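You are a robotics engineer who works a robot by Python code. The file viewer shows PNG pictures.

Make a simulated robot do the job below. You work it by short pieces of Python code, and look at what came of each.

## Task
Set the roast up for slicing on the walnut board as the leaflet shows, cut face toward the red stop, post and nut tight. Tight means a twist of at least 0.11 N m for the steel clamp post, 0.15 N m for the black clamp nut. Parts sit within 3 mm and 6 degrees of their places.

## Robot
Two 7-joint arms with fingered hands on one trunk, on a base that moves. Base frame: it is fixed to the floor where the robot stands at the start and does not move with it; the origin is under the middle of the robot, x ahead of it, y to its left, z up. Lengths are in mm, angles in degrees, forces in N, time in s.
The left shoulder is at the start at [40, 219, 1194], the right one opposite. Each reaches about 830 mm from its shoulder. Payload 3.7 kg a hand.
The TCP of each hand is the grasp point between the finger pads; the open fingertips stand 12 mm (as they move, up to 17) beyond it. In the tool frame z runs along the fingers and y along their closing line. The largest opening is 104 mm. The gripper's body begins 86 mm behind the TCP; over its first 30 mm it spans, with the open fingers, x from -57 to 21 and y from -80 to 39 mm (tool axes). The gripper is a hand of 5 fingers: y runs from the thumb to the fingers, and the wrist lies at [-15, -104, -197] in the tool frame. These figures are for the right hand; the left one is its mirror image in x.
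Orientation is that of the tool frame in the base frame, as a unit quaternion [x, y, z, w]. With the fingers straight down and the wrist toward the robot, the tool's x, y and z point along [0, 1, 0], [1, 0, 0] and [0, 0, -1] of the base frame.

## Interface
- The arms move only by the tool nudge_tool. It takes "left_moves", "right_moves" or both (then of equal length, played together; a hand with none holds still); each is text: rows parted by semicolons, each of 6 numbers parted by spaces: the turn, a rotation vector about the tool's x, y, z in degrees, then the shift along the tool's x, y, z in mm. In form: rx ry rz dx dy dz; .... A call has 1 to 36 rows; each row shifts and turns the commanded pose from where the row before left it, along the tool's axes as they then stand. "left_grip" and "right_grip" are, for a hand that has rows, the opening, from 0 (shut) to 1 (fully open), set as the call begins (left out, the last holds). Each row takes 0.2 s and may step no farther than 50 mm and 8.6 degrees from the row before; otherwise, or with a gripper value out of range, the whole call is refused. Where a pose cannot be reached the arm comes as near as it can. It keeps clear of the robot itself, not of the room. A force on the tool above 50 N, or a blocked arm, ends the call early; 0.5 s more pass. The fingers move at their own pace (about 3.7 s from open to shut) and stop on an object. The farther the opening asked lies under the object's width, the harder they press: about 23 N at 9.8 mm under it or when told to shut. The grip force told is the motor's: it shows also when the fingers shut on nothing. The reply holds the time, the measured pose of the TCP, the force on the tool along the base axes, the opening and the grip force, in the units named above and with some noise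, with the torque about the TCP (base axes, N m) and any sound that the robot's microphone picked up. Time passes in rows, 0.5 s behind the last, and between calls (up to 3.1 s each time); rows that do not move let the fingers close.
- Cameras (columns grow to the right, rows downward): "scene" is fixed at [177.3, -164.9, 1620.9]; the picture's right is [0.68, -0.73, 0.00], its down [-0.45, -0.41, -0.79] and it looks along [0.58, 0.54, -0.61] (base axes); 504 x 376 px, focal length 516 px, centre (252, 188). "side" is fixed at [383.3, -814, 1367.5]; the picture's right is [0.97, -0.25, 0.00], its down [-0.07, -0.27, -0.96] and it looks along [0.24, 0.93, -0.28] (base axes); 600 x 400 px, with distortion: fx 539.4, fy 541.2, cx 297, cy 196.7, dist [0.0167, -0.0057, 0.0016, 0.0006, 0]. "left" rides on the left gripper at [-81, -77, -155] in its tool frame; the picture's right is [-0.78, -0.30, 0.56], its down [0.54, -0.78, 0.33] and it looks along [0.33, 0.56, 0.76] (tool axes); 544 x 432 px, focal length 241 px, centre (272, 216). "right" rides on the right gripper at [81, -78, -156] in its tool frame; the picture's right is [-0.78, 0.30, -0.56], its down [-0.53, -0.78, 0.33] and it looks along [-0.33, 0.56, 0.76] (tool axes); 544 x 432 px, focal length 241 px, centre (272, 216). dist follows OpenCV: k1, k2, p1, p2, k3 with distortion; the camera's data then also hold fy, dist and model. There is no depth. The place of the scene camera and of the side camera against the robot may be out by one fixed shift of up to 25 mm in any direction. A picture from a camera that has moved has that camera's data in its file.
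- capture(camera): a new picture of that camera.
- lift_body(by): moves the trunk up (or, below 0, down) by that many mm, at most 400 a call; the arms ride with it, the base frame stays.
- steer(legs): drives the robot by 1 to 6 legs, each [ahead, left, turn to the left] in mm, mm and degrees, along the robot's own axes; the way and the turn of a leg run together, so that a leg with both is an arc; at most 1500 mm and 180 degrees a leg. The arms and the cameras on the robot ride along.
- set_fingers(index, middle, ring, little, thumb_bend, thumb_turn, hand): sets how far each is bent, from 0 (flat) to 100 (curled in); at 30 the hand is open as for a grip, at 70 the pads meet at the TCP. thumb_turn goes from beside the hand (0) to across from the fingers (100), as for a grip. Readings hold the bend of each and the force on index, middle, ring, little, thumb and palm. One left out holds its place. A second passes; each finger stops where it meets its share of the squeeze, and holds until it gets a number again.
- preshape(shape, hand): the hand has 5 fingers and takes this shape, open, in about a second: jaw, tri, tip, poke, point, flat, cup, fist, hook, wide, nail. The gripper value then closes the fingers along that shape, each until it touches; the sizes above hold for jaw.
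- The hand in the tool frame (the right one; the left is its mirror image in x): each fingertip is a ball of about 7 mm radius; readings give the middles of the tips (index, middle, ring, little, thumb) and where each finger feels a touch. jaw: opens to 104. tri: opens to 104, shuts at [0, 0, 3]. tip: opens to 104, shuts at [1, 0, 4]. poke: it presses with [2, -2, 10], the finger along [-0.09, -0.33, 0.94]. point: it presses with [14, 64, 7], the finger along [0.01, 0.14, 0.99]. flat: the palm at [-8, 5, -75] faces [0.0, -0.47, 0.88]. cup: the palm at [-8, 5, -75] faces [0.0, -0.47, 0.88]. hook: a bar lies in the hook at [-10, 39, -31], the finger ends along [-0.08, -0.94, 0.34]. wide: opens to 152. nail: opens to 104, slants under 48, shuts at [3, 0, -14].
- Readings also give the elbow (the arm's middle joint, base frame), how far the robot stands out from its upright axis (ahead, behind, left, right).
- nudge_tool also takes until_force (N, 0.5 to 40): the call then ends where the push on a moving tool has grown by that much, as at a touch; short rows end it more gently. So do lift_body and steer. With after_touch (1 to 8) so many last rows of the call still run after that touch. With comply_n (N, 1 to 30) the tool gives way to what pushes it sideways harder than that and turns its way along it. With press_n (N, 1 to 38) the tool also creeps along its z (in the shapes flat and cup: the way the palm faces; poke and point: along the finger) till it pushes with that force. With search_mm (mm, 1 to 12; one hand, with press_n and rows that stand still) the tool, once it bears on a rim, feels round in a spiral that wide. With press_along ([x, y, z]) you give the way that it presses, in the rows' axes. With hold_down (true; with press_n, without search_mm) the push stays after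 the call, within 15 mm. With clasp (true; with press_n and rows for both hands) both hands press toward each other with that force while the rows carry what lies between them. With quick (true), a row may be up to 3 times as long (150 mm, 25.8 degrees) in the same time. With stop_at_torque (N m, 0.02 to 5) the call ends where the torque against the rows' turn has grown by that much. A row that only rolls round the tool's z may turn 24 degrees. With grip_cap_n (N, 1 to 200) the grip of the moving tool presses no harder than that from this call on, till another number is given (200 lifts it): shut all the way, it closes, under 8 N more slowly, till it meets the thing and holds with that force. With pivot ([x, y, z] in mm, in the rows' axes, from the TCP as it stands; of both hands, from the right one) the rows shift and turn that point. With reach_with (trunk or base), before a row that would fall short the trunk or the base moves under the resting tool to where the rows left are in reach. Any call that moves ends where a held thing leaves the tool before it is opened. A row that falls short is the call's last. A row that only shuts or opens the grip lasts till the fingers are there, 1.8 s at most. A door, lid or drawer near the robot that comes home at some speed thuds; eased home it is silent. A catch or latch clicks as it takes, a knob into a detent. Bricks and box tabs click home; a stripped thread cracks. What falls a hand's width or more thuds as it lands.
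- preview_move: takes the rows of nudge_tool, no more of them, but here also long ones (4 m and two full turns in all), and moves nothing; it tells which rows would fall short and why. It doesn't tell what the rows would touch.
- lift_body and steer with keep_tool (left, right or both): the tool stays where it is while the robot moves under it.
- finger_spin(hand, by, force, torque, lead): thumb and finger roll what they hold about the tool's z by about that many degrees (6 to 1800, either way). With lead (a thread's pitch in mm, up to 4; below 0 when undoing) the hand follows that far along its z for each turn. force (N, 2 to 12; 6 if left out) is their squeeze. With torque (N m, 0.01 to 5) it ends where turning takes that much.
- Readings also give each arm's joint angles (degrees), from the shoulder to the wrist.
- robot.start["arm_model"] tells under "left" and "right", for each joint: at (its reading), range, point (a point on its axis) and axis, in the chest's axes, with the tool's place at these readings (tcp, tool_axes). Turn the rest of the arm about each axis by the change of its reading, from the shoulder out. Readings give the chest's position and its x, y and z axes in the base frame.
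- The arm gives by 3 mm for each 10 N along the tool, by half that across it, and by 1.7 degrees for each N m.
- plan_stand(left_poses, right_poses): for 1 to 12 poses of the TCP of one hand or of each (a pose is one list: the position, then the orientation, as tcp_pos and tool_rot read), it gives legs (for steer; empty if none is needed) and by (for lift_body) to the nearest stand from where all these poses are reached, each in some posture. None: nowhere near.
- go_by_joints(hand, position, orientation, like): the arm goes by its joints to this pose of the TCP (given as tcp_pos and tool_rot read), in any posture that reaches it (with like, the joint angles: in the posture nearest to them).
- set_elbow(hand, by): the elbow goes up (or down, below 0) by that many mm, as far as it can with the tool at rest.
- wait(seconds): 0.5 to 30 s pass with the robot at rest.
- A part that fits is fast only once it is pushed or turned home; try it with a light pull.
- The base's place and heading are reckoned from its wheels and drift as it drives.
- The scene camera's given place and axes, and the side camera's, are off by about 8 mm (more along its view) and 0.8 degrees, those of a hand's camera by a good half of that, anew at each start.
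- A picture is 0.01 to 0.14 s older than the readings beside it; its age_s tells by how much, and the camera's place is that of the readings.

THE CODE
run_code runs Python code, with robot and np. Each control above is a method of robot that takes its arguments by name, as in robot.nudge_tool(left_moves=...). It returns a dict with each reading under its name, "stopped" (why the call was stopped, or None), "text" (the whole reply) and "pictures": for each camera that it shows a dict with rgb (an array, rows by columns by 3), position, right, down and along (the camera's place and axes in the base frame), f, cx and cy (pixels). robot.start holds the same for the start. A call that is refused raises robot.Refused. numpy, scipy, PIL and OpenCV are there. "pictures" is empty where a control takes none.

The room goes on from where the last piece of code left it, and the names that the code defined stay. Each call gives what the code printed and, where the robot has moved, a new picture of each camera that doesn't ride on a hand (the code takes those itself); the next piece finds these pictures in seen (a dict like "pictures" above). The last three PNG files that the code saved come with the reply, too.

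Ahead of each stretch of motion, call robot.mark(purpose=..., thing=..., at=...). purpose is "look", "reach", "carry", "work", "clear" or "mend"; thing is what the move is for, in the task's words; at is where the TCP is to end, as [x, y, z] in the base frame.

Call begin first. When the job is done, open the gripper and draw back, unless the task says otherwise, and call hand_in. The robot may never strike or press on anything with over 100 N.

Request:
begin()

```text
The code runs in /workdir/runs/start0.
time: 0.0
left_tcp_pos: [432.6, 363.6, 1153.4]
left_tool_rot: [0.707, 0.708, 0.0, 0.001]
left_contact_force: [-1.3, -0.5, -1.0]
left_torque: [0.0, -0.03, 0.0]
left_grip_width: 103.6
left_grasp_force: 0.1
left_shape: jaw
left_bend: [30.0, 30.0, 30.0, 30.0, 30.0, 97.0]
left_finger forces: [0.1, 0.1, 0.0, 0.0, 0.0, 0.0]
left_fingertips: [[-6.0, 58.1, 4.0], [10.9, 59.0, 3.5], [28.0, 60.4, -0.1], [42.6, 57.3, -19.5], [0.0, -58.7, 2.4]]
left_joint angles: [-4.8, 111.7, 22.2, 114.7, 96.4, -64.0, 35.0]
left_elbow: [69.4, 511.2, 1318.2]
right_tcp_pos: [359.7, -3.0, 1162.4]
right_tool_rot: [0.707, 0.707, 0.0, 0.0]
right_contact_force: [0.1, -0.3, -0.8]
right_torque: [0.04, -0.02, -0.02]
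right_grip_width: 103.5
right_grasp_force: 0.0
right_shape: jaw
right_bend: [30.0, 30.0, 30.0, 30.0, 30.0, 97.0]
right_finger forces: [0.0, 0.0, 0.1, 0.0, 0.0, 0.0]
right_fingertips: [[6.2, 57.9, 2.6], [-10.6, 59.4, 3.8], [-28.2, 59.0, 0.4], [-43.0, 56.8, -18.7], [-0.6, -58.4, 1.9]]
right_joint angles: [128.9, 20.6, -91.2, 120.9, -88.8, 88.6, -79.7]
right_elbow: [278.0, -313.9, 1382.0]
trunk travel left (down, up): [-431.0, 40.0]
robot x, y, heading: [1.6, -0.8, 0.0]
stands out: [509.0, 322.0, 589.0, 365.0]
chest position: [1.6, 4.2, 1194.0]
chest axes: [[1.0, 0.0, -0.0014], [0.0, 1.0, -0.0016], [0.0014, 0.0016, 1.0]]
at 0 s; pictures: scene, side
```

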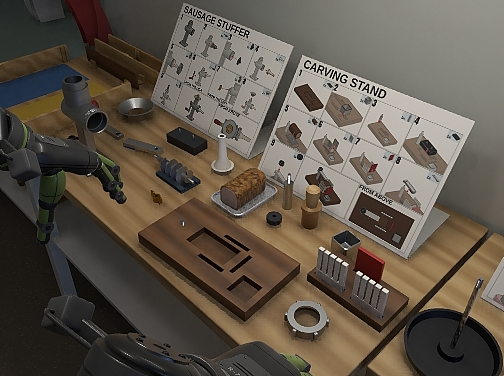

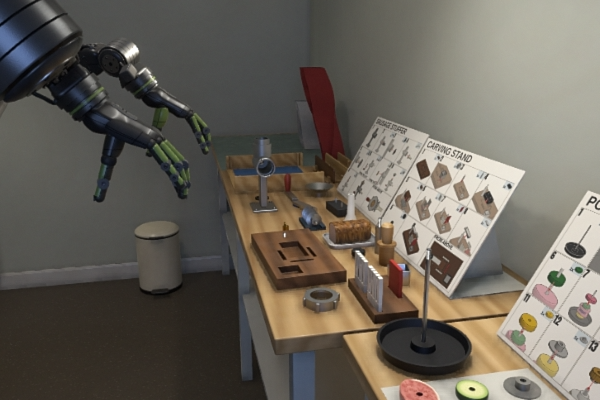

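```python
from PIL import Image
import cv2
print(robot.start.keys())
for k,v in robot.start['pictures'].items():
    print(k,{a:b for a,b in v.items() if a!='rgb'})
print(robot.start['arm_model'])
def save(rgb,name,box=None,s=3):
    im=Image.fromarray(rgb)
    if box: im=im.crop(box)
    im=im.resize((int(im.width*s),int(im.height*s)),Image.BICUBIC)
    im.save(name)
sc=robot.start['pictures']['scene']
save(sc['rgb'],'a.png',(250,40,490,270),5)
l=robot.capture(camera='left'); r=robot.capture(camera='right')
print(l.keys())
save(l['pictures']['left']['rgb'],'l.png',None,2)
save(r['pictures']['right']['rgb'],'r.png',None,2)
```

```text
dict_keys(['stopped', 'text', 'time', 'left_tcp_pos', 'left_tool_rot', 'left_contact_force', 'left_torque', 'left_grip_width', 'left_grasp_force', 'left_shape', 'left_bend', 'left_finger forces', 'left_fingertips', 'left_joint angles', 'left_elbow', 'right_tcp_pos', 'right_tool_rot', 'right_contact_force', 'right_torque', 'right_grip_width', 'right_grasp_force', 'right_shape', 'right_bend', 'right_finger forces', 'right_fingertips', 'right_joint angles', 'right_elbow', 'trunk travel left (down, up)', 'robot x, y, heading', 'stands out', 'chest position', 'chest axes', 'pictures', 'arm_model'])
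scene {'position': array([ 177.3, -164.9, 1620.9]), 'right': array([ 0.6794, -0.7338,  0.    ]), 'down': array([-0.4471, -0.414 , -0.7929]), 'along': array([ 0.5818,  0.5387, -0.6093]), 'f': 516.5, 'cx': 252.0, 'cy': 188.0, 'age_s': 0.082}
right {'position': array([ 282.5,   78.6, 1317.2]), 'right': array([ 0.2968, -0.7764,  0.556 ]), 'down': array([-0.777 , -0.5349, -0.3321]), 'along': array([ 0.5552, -0.3333, -0.762 ]), 'f': 240.7, 'cx': 272.0, 'cy': 216.0, 'age_s': 0.026}
left {'position': array([ 355.2,  282.5, 1309.9]), 'right': array([-0.2953, -0.7781, -0.5544]), 'down': array([-0.7786,  0.5322, -0.3323]), 'along': array([ 0.5536,  0.3335, -0.7631]), 'f': 240.7, 'cx': 272.0, 'cy': 216.0, 'age_s': 0.02}
side {'position': array([ 383.3, -814. , 1367.5]), 'right': array([ 0.9685, -0.2489,  0.    ]), 'down': array([-0.0686, -0.2668, -0.9613]), 'along': array([ 0.2393,  0.9311, -0.2754]), 'f': 539.4, 'cx': 297.0, 'cy': 196.7, 'fy': 541.2, 'dist': array([ 0.0167, -0.0057,  0.0016,  0.0006,  0.    ]), 'model': 'radial', 'age_s': 0.116}
{'left': {'at': [-4.77, 111.66, 22.19, 114.68, 96.43, -64.04, 35.01], 'range': [[-66.0, 170.0], [-23.0, 147.0], [-147.0, 147.0], [2.0, 144.0], [-164.0, 164.0], [-115.0, 115.0], [-172.0, 172.0]], 'point': [[38.4, 148.7, 0.9], [38.4, 217.2, 1.0], [41.2, 305.6, 36.1], [67.0, 509.0, 123.6], [155.3, 476.5, 141.5], [324.9, 374.0, 160.3], [358.1, 374.1, 116.5]], 'axis': [[0.0, -1.0, -0.0016], [0.9967, 0.0001, -0.0818], [-0.0302, -0.9288, -0.3694], [0.306, 0.3432, -0.888], [-0.852, 0.5149, -0.0946], [-0.4564, -0.819, -0.3478], [-0.6036, -0.0022, 0.7973]], 'slides': [False, False, False, False, False, False, False], 'tcp': [429.8, 359.5, -36.7], 'tool_axes': [[-0.0012, 1.0, 0.0018], [1.0, 0.0012, 0.0022], [0.0022, 0.0018, -1.0]]}, 'right': {'at': [128.95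, 20.61, -91.16, 120.87, -88.76, 88.58, -79.72], 'range': [[-66.0, 170.0], [-23.0, 147.0], [-147.0, 147.0], [2.0, 144.0], [-164.0, 164.0], [-115.0, 115.0], [-172.0, 172.0]], 'point': [[38.4, -152.5, 0.4], [38.4, -221.1, 0.3], [107.6, -254.7, 56.3], [274.7, -314.3, 191.2], [278.2, -218.6, 191.8], [252.9, -22.6, 167.1], [286.1, -22.5, 123.3]], 'axis': [[0.0, -1.0, -0.0016], [0.6297, 0.0013, -0.7769], [0.7271, -0.353, 0.5888], [-0.624, 0.0177, 0.7812], [-0.1274, 0.9841, -0.124], [-0.7843, -0.1765, -0.5948], [0.6039, 0.003, -0.7971]], 'slides': [False, False, False, False, False, False, False], 'tcp': [357.8, -6.9, -29.8], 'tool_axes': [[-0.0002, 1.0, 0.0036], [1.0, 0.0002, 0.0026], [0.0026, 0.0036, -1.0]]}}
dict_keys(['stopped', 'text', 'taken', 'pictures'])
at 0 s; pictures: a.png, l.png, r.png
```

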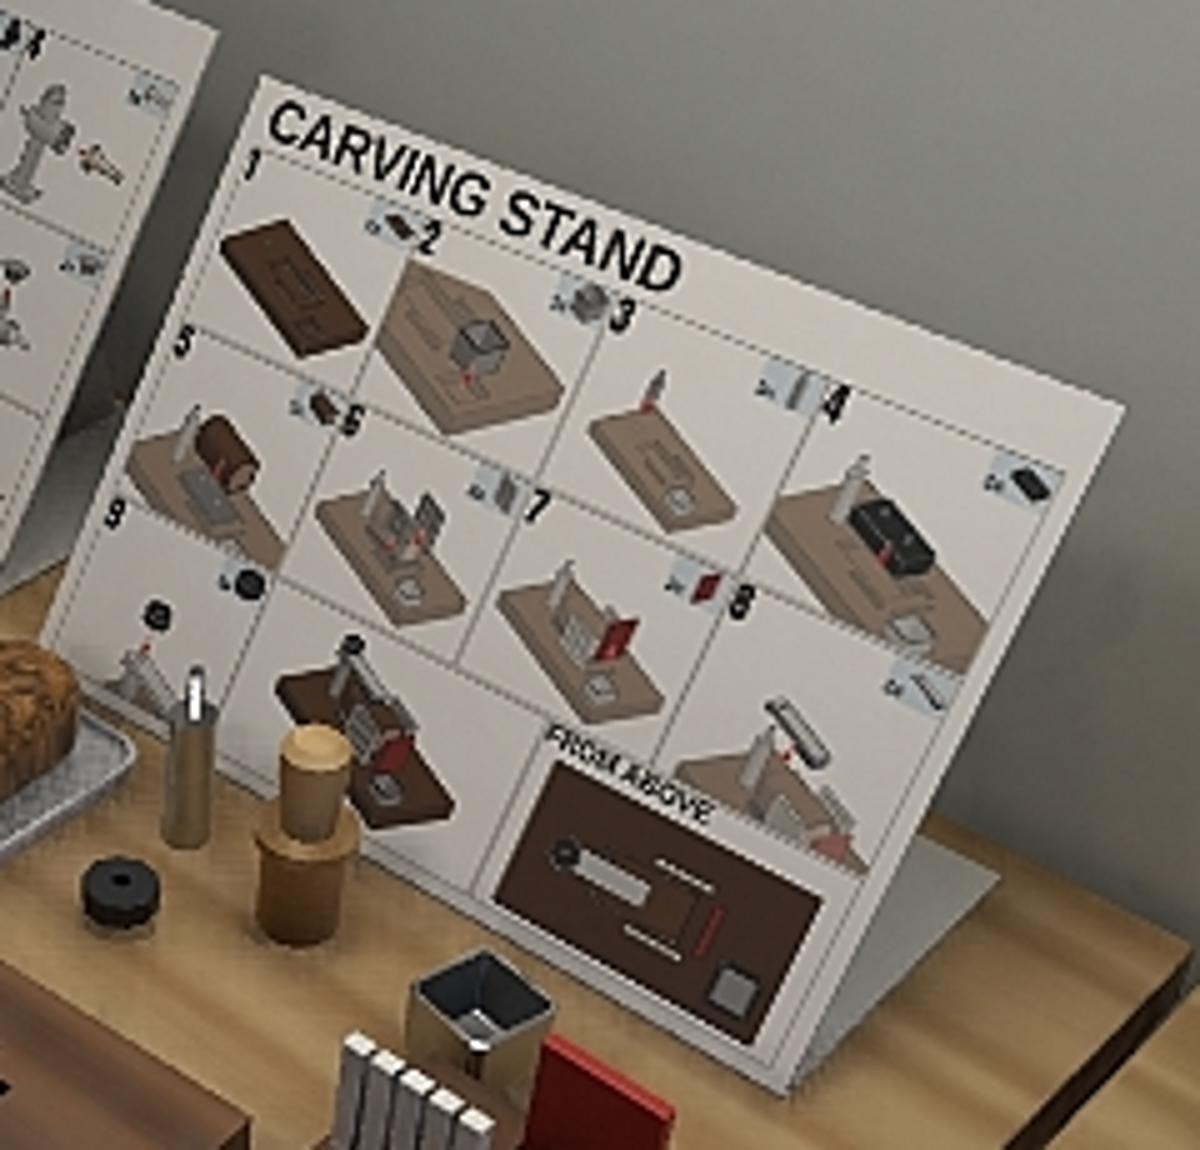

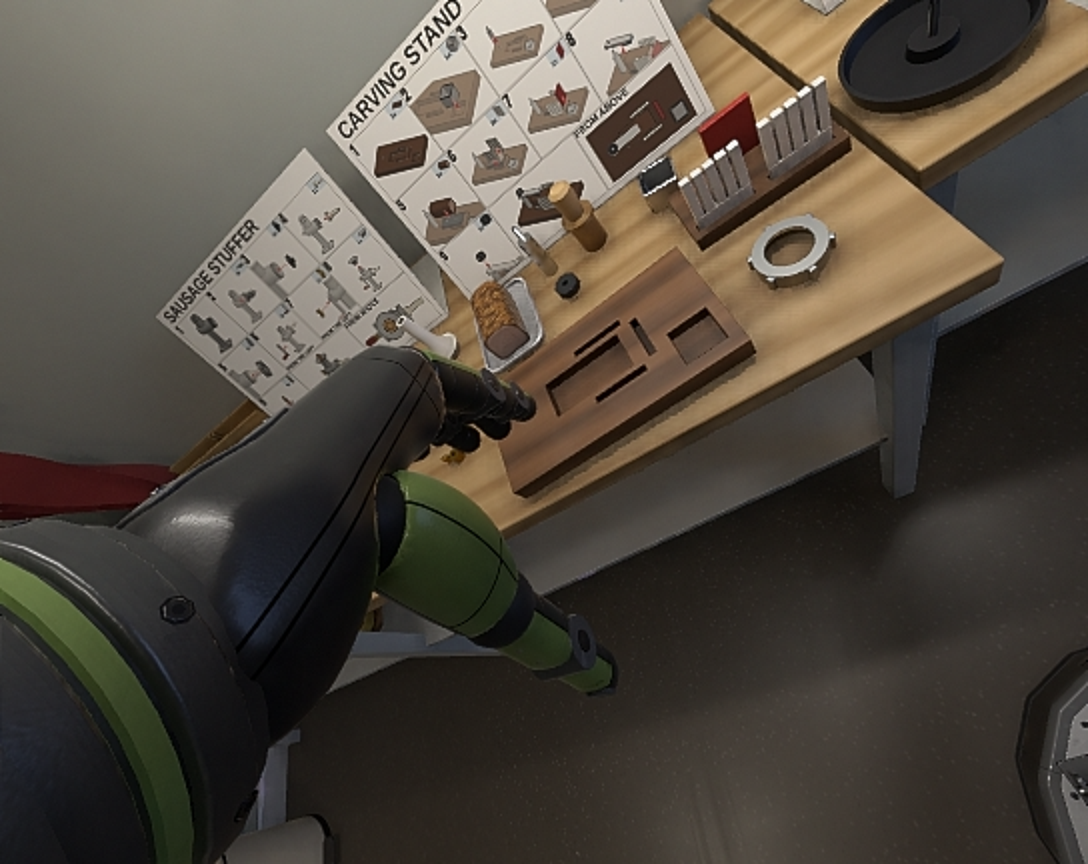

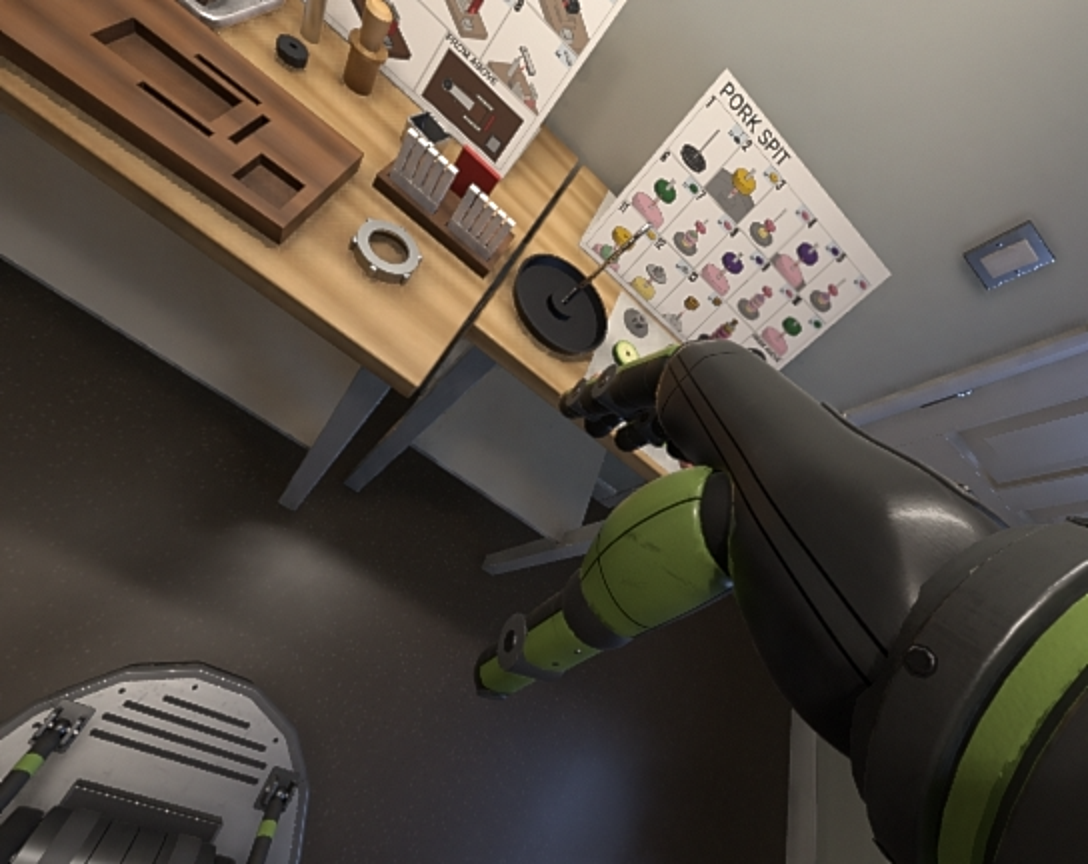

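```python
def cap(c,n=1):
    ps=[robot.capture(camera=c)['pictures'][c] for _ in range(n)]
    p=dict(ps[-1]); p['rgb']=np.mean([q['rgb'].astype(float) for q in ps],0).round().astype(np.uint8)
    for k in ['position','right','down','along']:
        p[k]=np.mean([q[k] for q in ps],0)
    return p
S0=cap('scene',10); D0=cap('side',10); L0=cap('left',10); R0=cap('right',10)
def save(rgb,name,box=None,s=3):
    im=Image.fromarray(rgb)
    if box: im=im.crop(box)
    im=im.resize((int(im.width*s),int(im.height*s)),Image.LANCZOS)
    im.save(name)
save(S0['rgb'],'a.png',(90,90,290,240),6)
save(S0['rgb'],'b.png',(120,150,420,350),4)
save(D0['rgb'],'c.png',(230,150,450,330),6)
```

```text
at 0 s; pictures: a.png, b.png, c.png
```

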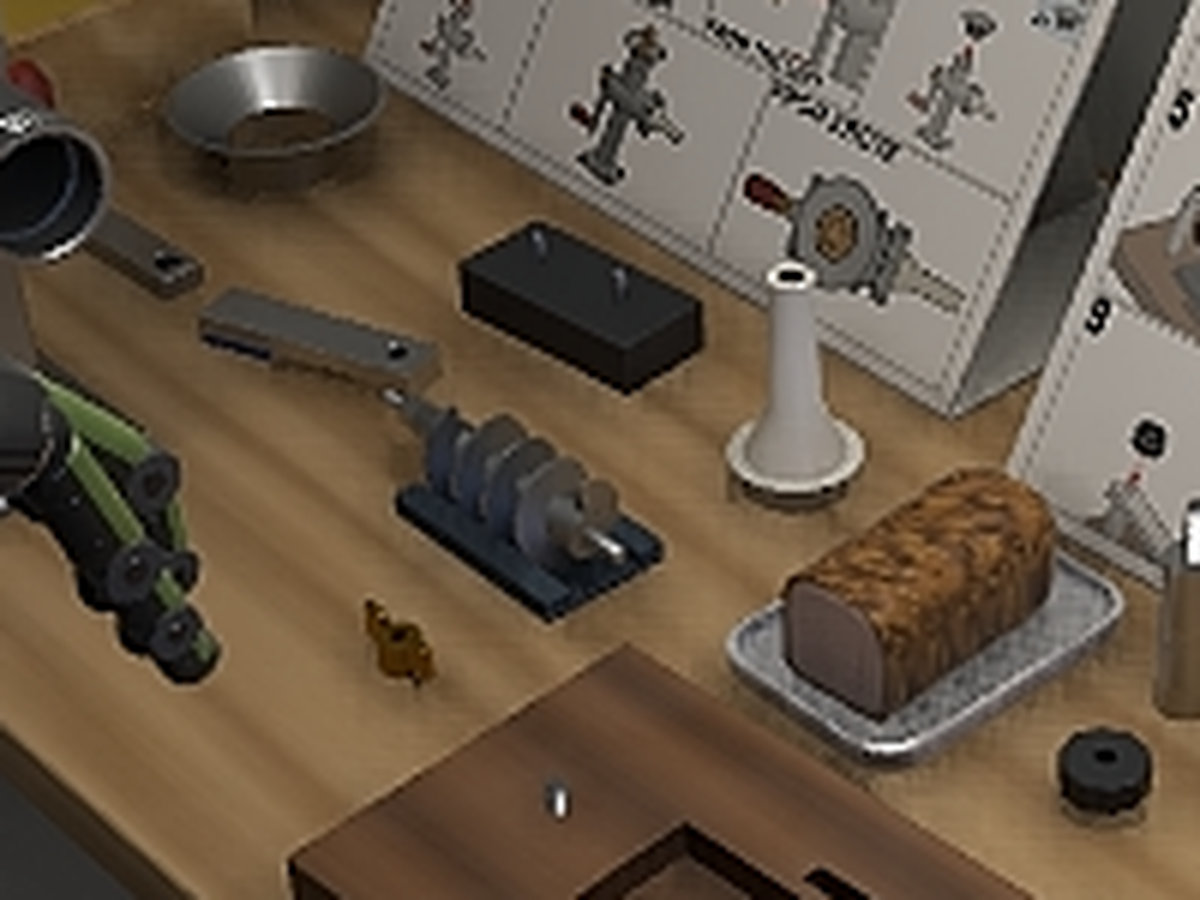

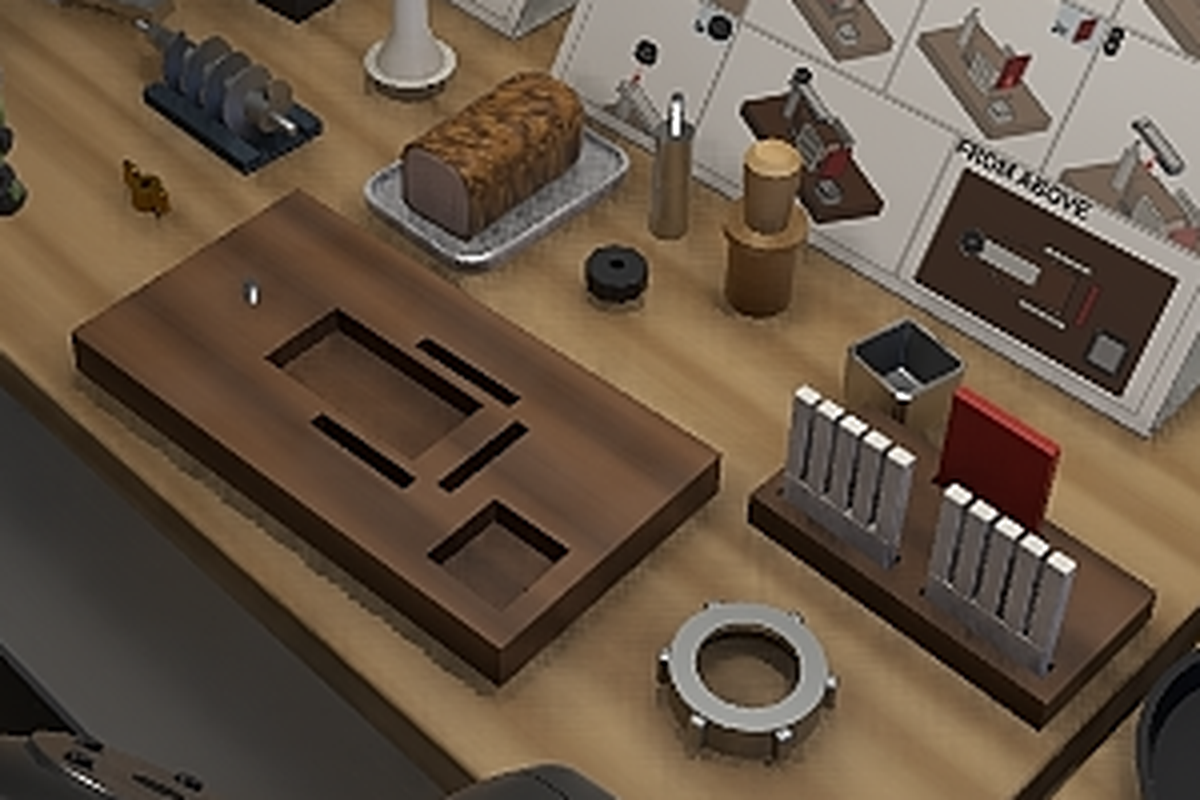

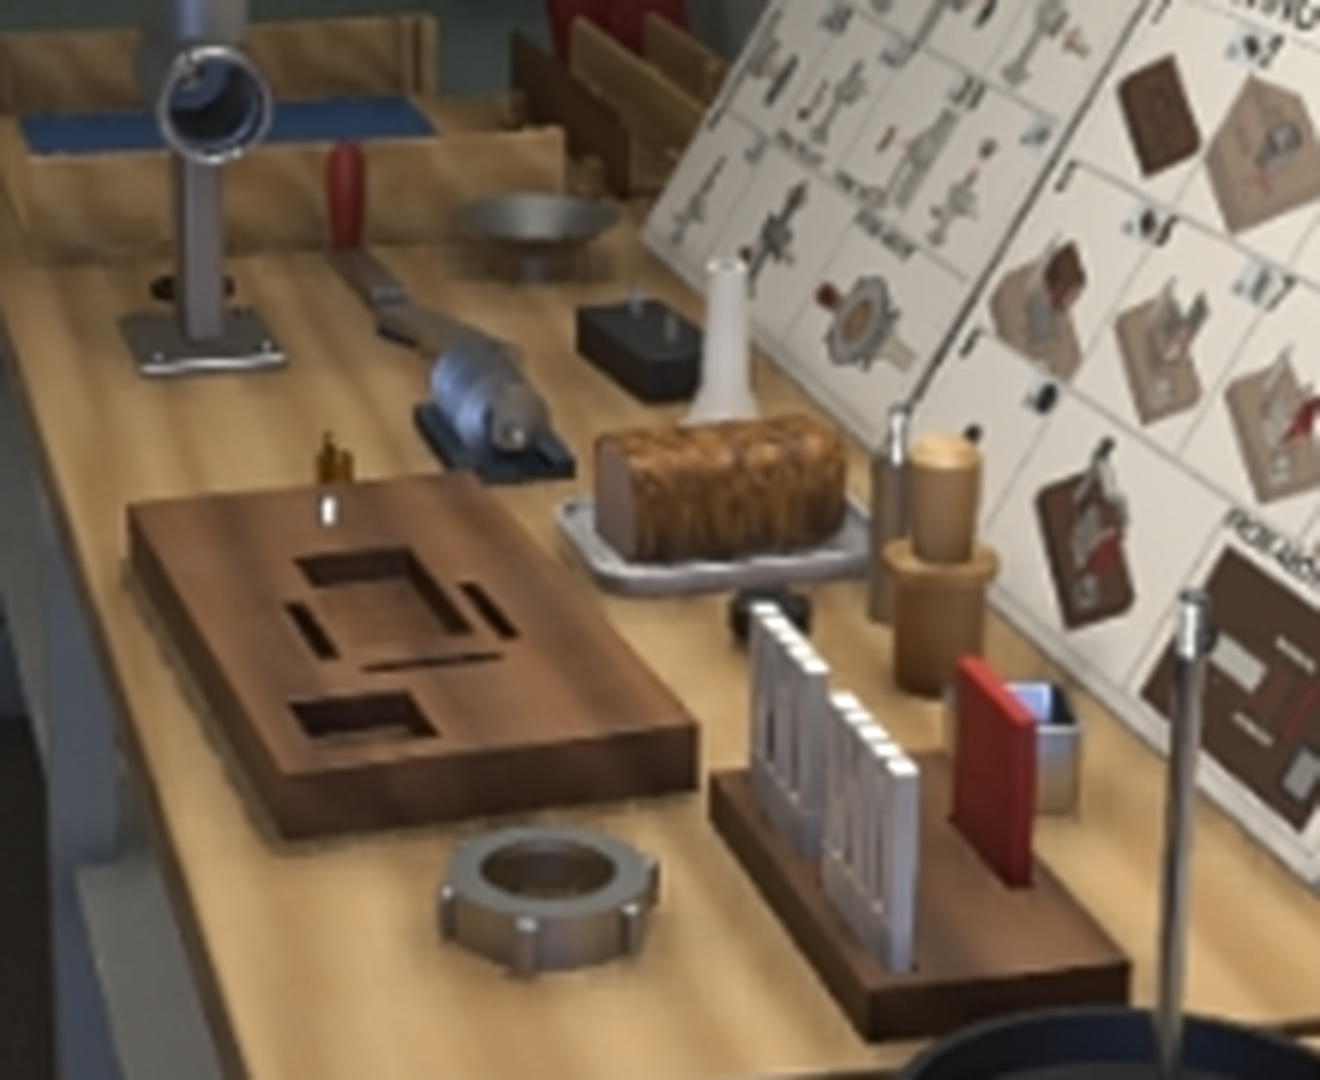

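```python
src=np.float32([[250+262/5,40+75/5],[250+1125/5,40+405/5],[250+785/5,40+1095/5],[250+22/5,40+680/5]])
W,H=1500,1100
M=cv2.getPerspectiveTransform(src-0.5,np.float32([[0,0],[W,0],[W,H],[0,H]]))
w=cv2.warpPerspective(S0['rgb'],M,(W,H),flags=cv2.INTER_LANCZOS4)
Image.fromarray(w).save('a.png')
save(L0['rgb'],'b.png',(150,0,440,260),4.5)
save(R0['rgb'],'c.png',(0,0,300,170),4.5)
```

```text
at 0 s; pictures: a.png, b.png, c.png
```

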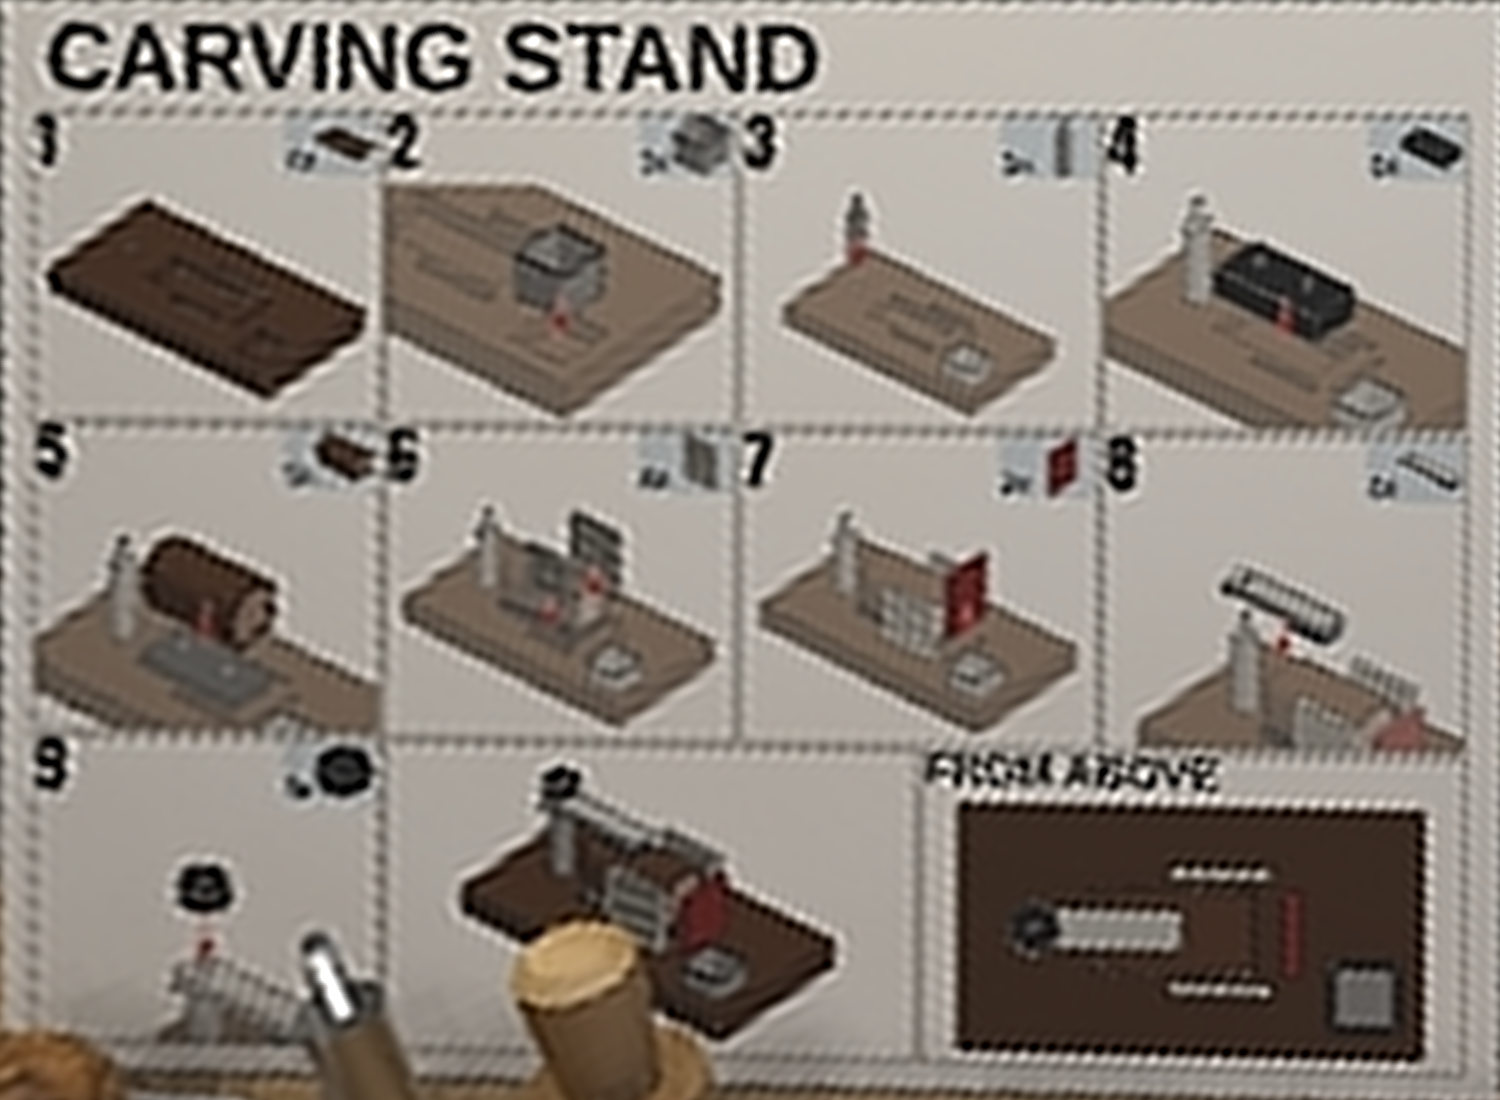

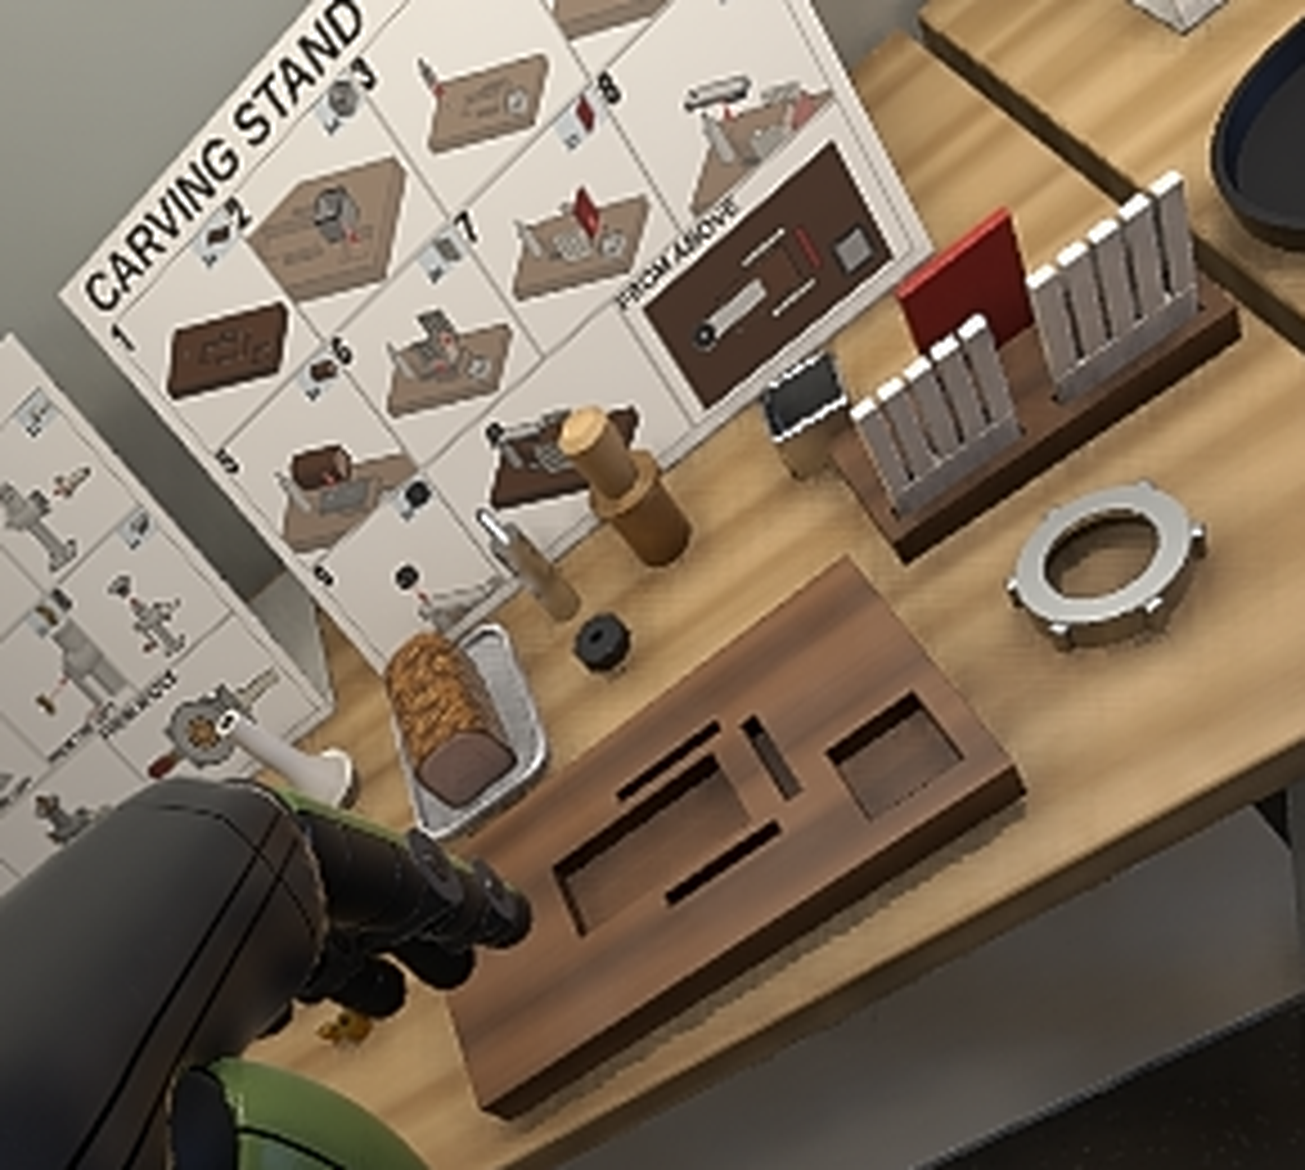

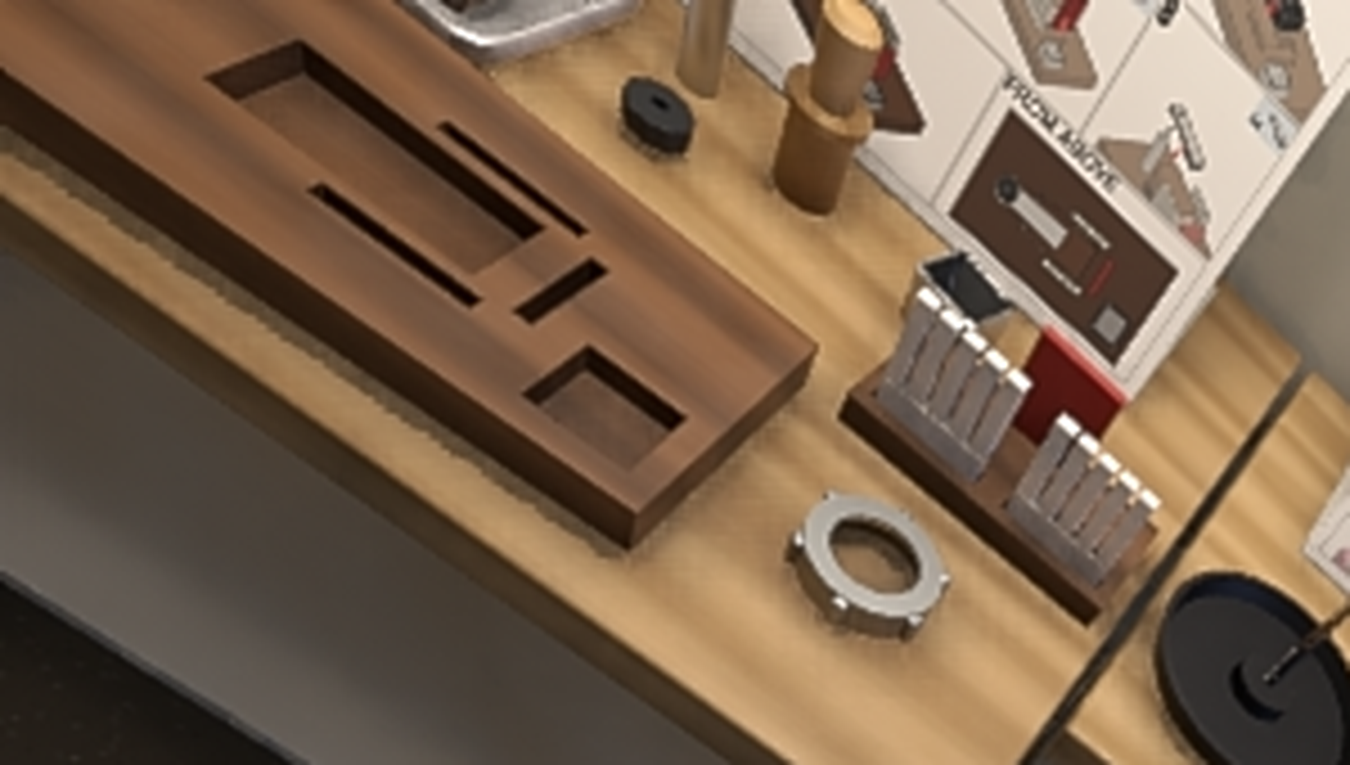

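```python
from scipy.spatial.transform import Rotation as Rot
from scipy.optimize import least_squares
np.set_printoptions(precision=2,suppress=True,linewidth=160)
def camR(p):
    R=np.array([p['right'],p['down'],p['along']],float).T
    u,_,vt=np.linalg.svd(R); return u@vt
def adj(p,d):
    q=dict(p); R=camR(p); q['position']=np.array(p['position'])+R@d[:3]
    R=R@Rot.from_rotvec(np.radians(d[3:6])).as_matrix()
    q['right'],q['down'],q['along']=R.T; return q
def proj(p,X):
    X=np.atleast_2d(np.array(X,float)); c=(X-p['position'])@camR(p)
    x=c[:,0]/c[:,2]; y=c[:,1]/c[:,2]
    if 'dist' in p:
        k1,k2,p1,p2,k3=p['dist']; r2=x*x+y*y; k=1+k1*r2+k2*r2*r2
        x,y=x*k+2*p1*x*y+p2*(r2+2*x*x), y*k+p1*(r2+2*y*y)+2*p2*x*y
    return np.stack([p['f']*x+p['cx'],p.get('fy',p['f'])*y+p['cy']],1)
def ray(p,uv):
    x=(uv[0]-p['cx'])/p['f']; y=(uv[1]-p['cy'])/p.get('fy',p['f'])
    if 'dist' in p:
        x,y=cv2.undistortPoints(np.array([[[x,y]]]),np.eye(3),np.array(p['dist'])).ravel()
    d=camR(p)@np.array([x,y,1]); return d/np.linalg.norm(d)
def onz(p,uv,z):
    d=ray(p,uv); return p['position']+d*(z-p['position'][2])/d[2]
def tri(obs):
    A=np.zeros((3,3));b=np.zeros(3)
    for p,uv in obs:
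        d=ray(p,uv);P=np.eye(3)-np.outer(d,d);A+=P;b+=P@p['position']
    X=np.linalg.solve(A,b)
    r=least_squares(lambda X:np.concatenate([proj(p,X)[0]-uv for p,uv in obs]),X)
    return r.x,r.fun
def Z(x0,y0,s): return lambda u,v:np.array([x0+u/s,y0+v/s])
zs=Z(120,150,4);zl=Z(150,0,4.5);zr=Z(0,0,4.5);zd=Z(230,150,6);za=Z(90,90,6);zs2=Z(250,40,5)
OBS={
'bNL':{'S':zs(73,334),'L':zl(481,1107),'D':zd(128,507)},
'bFL':{'S':zs(298,188),'D':zd(473,472)},
'bFR':{'S':zs(721,455),'L':zl(847,554),'R':zr(818,347),'D':zd(697,721)},
'bNR':{'S':zs(503,652),'L':zl(1015,765),'R':zr(636,512),'D':zd(283,775)},
'bNRb':{'S':zs(500,686),'L':zl(1026,792),'R':zr(628,549),'D':zd(285,838)},
'pNL':{'S':zs(264,358),'L':zl(582,938),'R':zr(204,77),'D':zd(294,560)},
'pFL':{'S':zs(337,308),'L':zl(553,871),'R':zr(301,40),'D':zd(412,546)},
'pFR':{'S':zs(484,405),'L':zl(716,753),'R':zr(545,229)},
'cNL':{'S':zs(427,555),'L':zl(870,823),'R':zr(523,395),'D':zd(288,703)},
'cFL':{'S':zs(497,500),'L':zl(826,755),'R':zr(588,345),'D':zd(405,690)},
'cFR':{'S':zs(570,550),'L':zl(916,690),'R':zr(688,416),'D':zd(440,735)},
'cNR':{'S':zs(501,609),'L':zl(964,755),'R':zr(628,470),'D':zd(318,748)},
'nut':{'S':zs(617,264),'L':zl(597,636),'R':zr(660,102)},
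'posttop':{'S':zs(677,96),'L':zl(483,513),'D':zd(899,408)},
'rackNLb':{'S':zs(749,521),'L':zl(906,564),'R':zr(838,414),'D':zd(711,820)},
'rackNRb':{'S':zs(1040,729),'L':zl(1240,338),'R':zr(1088,626),'D':zd(870,1042)},
'leafTL':{'S':zs2(262,75),'L':zl(59,294)},
'leafBR':{'S':zs(1148,435),'L':zl(933,250),'R':zr(1130,403)},
'blockpin1':{'S':za(538,232),'D':zd(636,291)},
'blockpin2':{'S':za(620,268),'D':zd(672,314)},
'funnel':{'S':za(791,275),'D':zd(727,264),'L':zl(229,720)},
'stud':{'S':za(556,784),'D':zd(329,496)},
}
del OBS['leafBR']
C0={'S':S0,'D':D0,'L':L0,'R':R0}
names=list(OBS); X0=np.array([tri([(C0[c],uv) for c,uv in OBS[n].items()])[0] for n in names])
def res(v):
    d=v[:24].reshape(4,6); sh=v[24:27]; X=v[27:].reshape(-1,3); r=[]
    C={c:adj(C0[c],d[i]) for i,c in enumerate('SDLR')}
    for c in 'SD': C[c]['position']=C[c]['position']+sh
    for n,x in zip(names,X):
        for c,uv in OBS[n].items(): r+=list((proj(C[c],x)[0]-uv)/0.4)
    r+=list((d/np.array([[5,5,8,.5,.5,.5]]*2+[[3,3,4,.3,.3,.3]]*2)).ravel())+list(sh/12)
    res.C=C
    return np.array(r)
o=least_squares(res,np.r_[np.zeros(27),X0.ravel()]); res(o.x); C=res.C
print(o.cost,o.x[:24].reshape(4,6),o.x[24:27])
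for n,x in zip(names,o.x[27:].reshape(-1,3)): print(n,x,[ (c,proj(C[c],x)[0]-uv) for c,uv in OBS[n].items()])
```

```text
23.85095592212586 [[ 3.54 -5.17  6.32 -0.52  0.7  -0.3 ]
 [-3.84  4.47 -3.41  0.49  0.55  0.1 ]
 [-0.05 -1.73 -3.03 -0.03 -0.06 -0.39]
 [-2.4   0.41 -0.12  0.04 -0.17 -0.15]] [10.43 -3.47 -7.69]
bNL [626.19 538.16 870.37] [('S', array([-0.01, -0.25])), ('L', array([0.38, 0.33])), ('D', array([ 0.26, -0.12]))]
bFL [787.26 540.21 871.71] [('S', array([ 0.02, -0.03])), ('D', array([-0.03,  0.03]))]
bFR [785.4  233.56 875.28] [('S', array([ 0.02, -0.06])), ('L', array([0.47, 0.22])), ('R', array([ 0.06, -0.53])), ('D', array([0.04, 0.18]))]
bNR [626.95 232.54 872.5 ] [('S', array([-0.36, -0.29])), ('L', array([-0.02, -0.06])), ('R', array([0.18, 0.37])), ('D', array([0.14, 0.03]))]
bNRb [626.96 233.09 847.38] [('S', array([ 0.11, -0.1 ])), ('L', array([0.06, 0.04])), ('R', array([-0.  , -0.11])), ('D', array([-0.15,  0.12]))]
pNL [681.26 450.09 871.86] [('S', array([ 0.19, -0.13])), ('L', array([-0.22,  0.17])), ('R', array([-0.01,  0.28])), ('D', array([-0.07, -0.22]))]
pFL [733.06 450.94 871.28] [('S', array([-0.03,  0.01])), ('L', array([-0.24, -0.47])), ('R', array([-0.04, -0.04])), ('D', array([-0.35,  0.42]))]
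pFR [730.22 341.63 874.88] [('S', array([-0.28,  0.35])), ('L', array([-0.35, -0.14])), ('R', array([ 0.26, -0.04]))]
cNL [643.27 295.21 872.77] [('S', array([-0.02,  0.17])), ('L', array([ 0.12, -0.49])), ('R', array([-0.44, -0.09])), ('D', array([0.12, 0.11]))]
cFL [689.79 295.45 872.99] [('S', array([-0.51,  0.08])), ('L', array([ 0.1 , -0.35])), ('R', array([-0.  , -0.03])), ('D', array([0.28, 0.11]))]
cFR [689.32 246.97 875.44] [('S', array([0.08, 0.14])), ('L', array([-0.27,  0.01])), ('R', array([0.07, 0.15])), ('D', array([-0.08, -0.14]))]
cNR [642.84 246.9  875.15] [('S', array([ 0.33, -0.03])), ('L', array([0.19, 0.4 ])), ('R', array([ 0.06, -0.32])), ('D', array([-0.12,  0.01]))]
nut [867.89 370.14 864.69] [('S', array([ 0.06, -0.01])), ('L', array([0.12, 0.12])), ('R', array([ 0.03, -0.11]))]
posttop [927.96 382.06 940.53] [('S', array([0.05, 0.26])), ('L', array([-0.21, -0.01])), ('D', array([ 0.03, -0.12]))]
rackNLb [783.63 211.85 846.14] [('S', array([ 0.12, -0.24])), ('L', array([-0.1 ,  0.16])), ('R', array([-0.  ,  0.46])), ('D', array([-0.01, -0.18]))]
rackNRb [774.06  41.15 846.84] [('S', array([ 0.26, -0.05])), ('L', array([-0.07, -0.09])), ('R', array([-0.27, -0.01])), ('D', array([-0.19,  0.06]))]
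leafTL [1125.22  515.83 1114.14] [('S', array([-0.02, -0.06])), ('L', array([0.07, 0.  ]))]
blockpin1 [945.89 770.43 884.77] [('S', array([-0.05,  0.08])), ('D', array([ 0.08, -0.08]))]
blockpin2 [948.79 719.89 886.14] [('S', array([-0.12,  0.19])), ('D', array([ 0.2 , -0.19]))]
funnel [928.65 590.86 948.27] [('S', array([0.17, 0.08])), ('D', array([-0.03, -0.1 ])), ('L', array([-0.08,  0.15]))]
stud [705.73 487.02 885.23] [('S', array([ 0.05, -0.07])), ('D', array([-0.08,  0.06]))]
at 0 s; pictures: none, as the robot has not moved
```

```python
top=[i for i,n in enumerate(names) if n[0] in 'bpc' and len(n)==3]
bot=[names.index(n) for n in ['bNRb','rackNLb','rackNRb']]
def res2(v):
    r=res(v); X=v[27:].reshape(-1,3)
    return np.r_[r,(X[top,2]-X[top,2].mean())/0.1,(X[bot,2]-X[bot,2].mean())/0.3,(X[names.index('blockpin1'),2]-X[names.index('blockpin2'),2])/0.5]
o=least_squares(res2,o.x); res(o.x); C=res.C
print(o.cost,o.x[:24].reshape(4,6),o.x[24:27])
for n,x in zip(names,o.x[27:].reshape(-1,3)): print(n,x)
def grid(ps,name,s=10):
    # ps: list of (rgb, box)
    ims=[]
    for rgb,box in ps:
        im=np.array(Image.fromarray(rgb).crop(box).resize((int((box[2]-box[0])*s),int((box[3]-box[1])*s)),Image.BICUBIC))
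        st=5 if s>=8 else (10 if s>=4 else 20)
        for x in range(-(-box[0]//st)*st,box[2],st):
            cv2.line(im,(int((x-box[0])*s),0),(int((x-box[0])*s),8),(255,255,0),1)
            if x%(2*st)==0: cv2.putText(im,str(x),(int((x-box[0])*s)-12,22),0,0.45,(255,255,0),1)
        for y in range(-(-box[1]//st)*st,box[3],st):
            cv2.line(im,(0,int((y-box[1])*s)),(8,int((y-box[1])*s)),(255,255,0),1)
            if y%(2*st)==0: cv2.putText(im,str(y),(10,int((y-box[1])*s)+5),0,0.45,(255,255,0),1)
        ims.append(im)
    h=max(i.shape[0] for i in ims)
    Image.fromarray(np.hstack([np.pad(i,((0,h-i.shape[0]),(0,0),(0,0))) for i in ims])).save(name)
grid([(S0['rgb'],(300,220,420,340))],'a.png',10)
grid([(S0['rgb'],(110,115,220,175))],'b.png',12)
grid([(S0['rgb'],(205,160,325,240))],'c.png',10)
```

```text
33.00689151742853 [[ 2.7  -5.8   4.68 -0.6   0.64 -0.21]
 [-2.63  5.5  -2.23  0.73  0.26  0.33]
 [ 0.8  -1.63 -3.23  0.07 -0.11 -0.36]
 [-2.46 -0.18 -0.91  0.03 -0.23 -0.05]] [13.62 -1.25 -8.96]
bNL [621.42 532.22 879.  ]
bFL [781.21 535.11 879.01]
bFR [781.92 233.42 879.02]
bNR [623.33 231.73 878.98]
bNRb [624.52 233.11 851.55]
pNL [676.58 446.31 879.  ]
pFL [727.34 446.66 879.  ]
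pFR [727.2  340.62 879.01]
cNL [639.57 293.78 879.  ]
cFL [685.73 294.04 879.  ]
cFR [686.67 246.92 879.03]
cNR [640.39 246.8  879.03]
nut [862.28 367.97 870.4 ]
posttop [922.03 379.76 945.29]
rackNLb [779.27 211.46 851.38]
rackNRb [770.33  42.2  851.31]
leafTL [1117.8   512.06 1117.08]
blockpin1 [936.06 759.94 893.9 ]
blockpin2 [940.09 711.81 893.94]
funnel [921.27 585.27 954.35]
stud [700.84 482.82 892.17]
at 0 s; pictures: a.png, b.png, c.png
```

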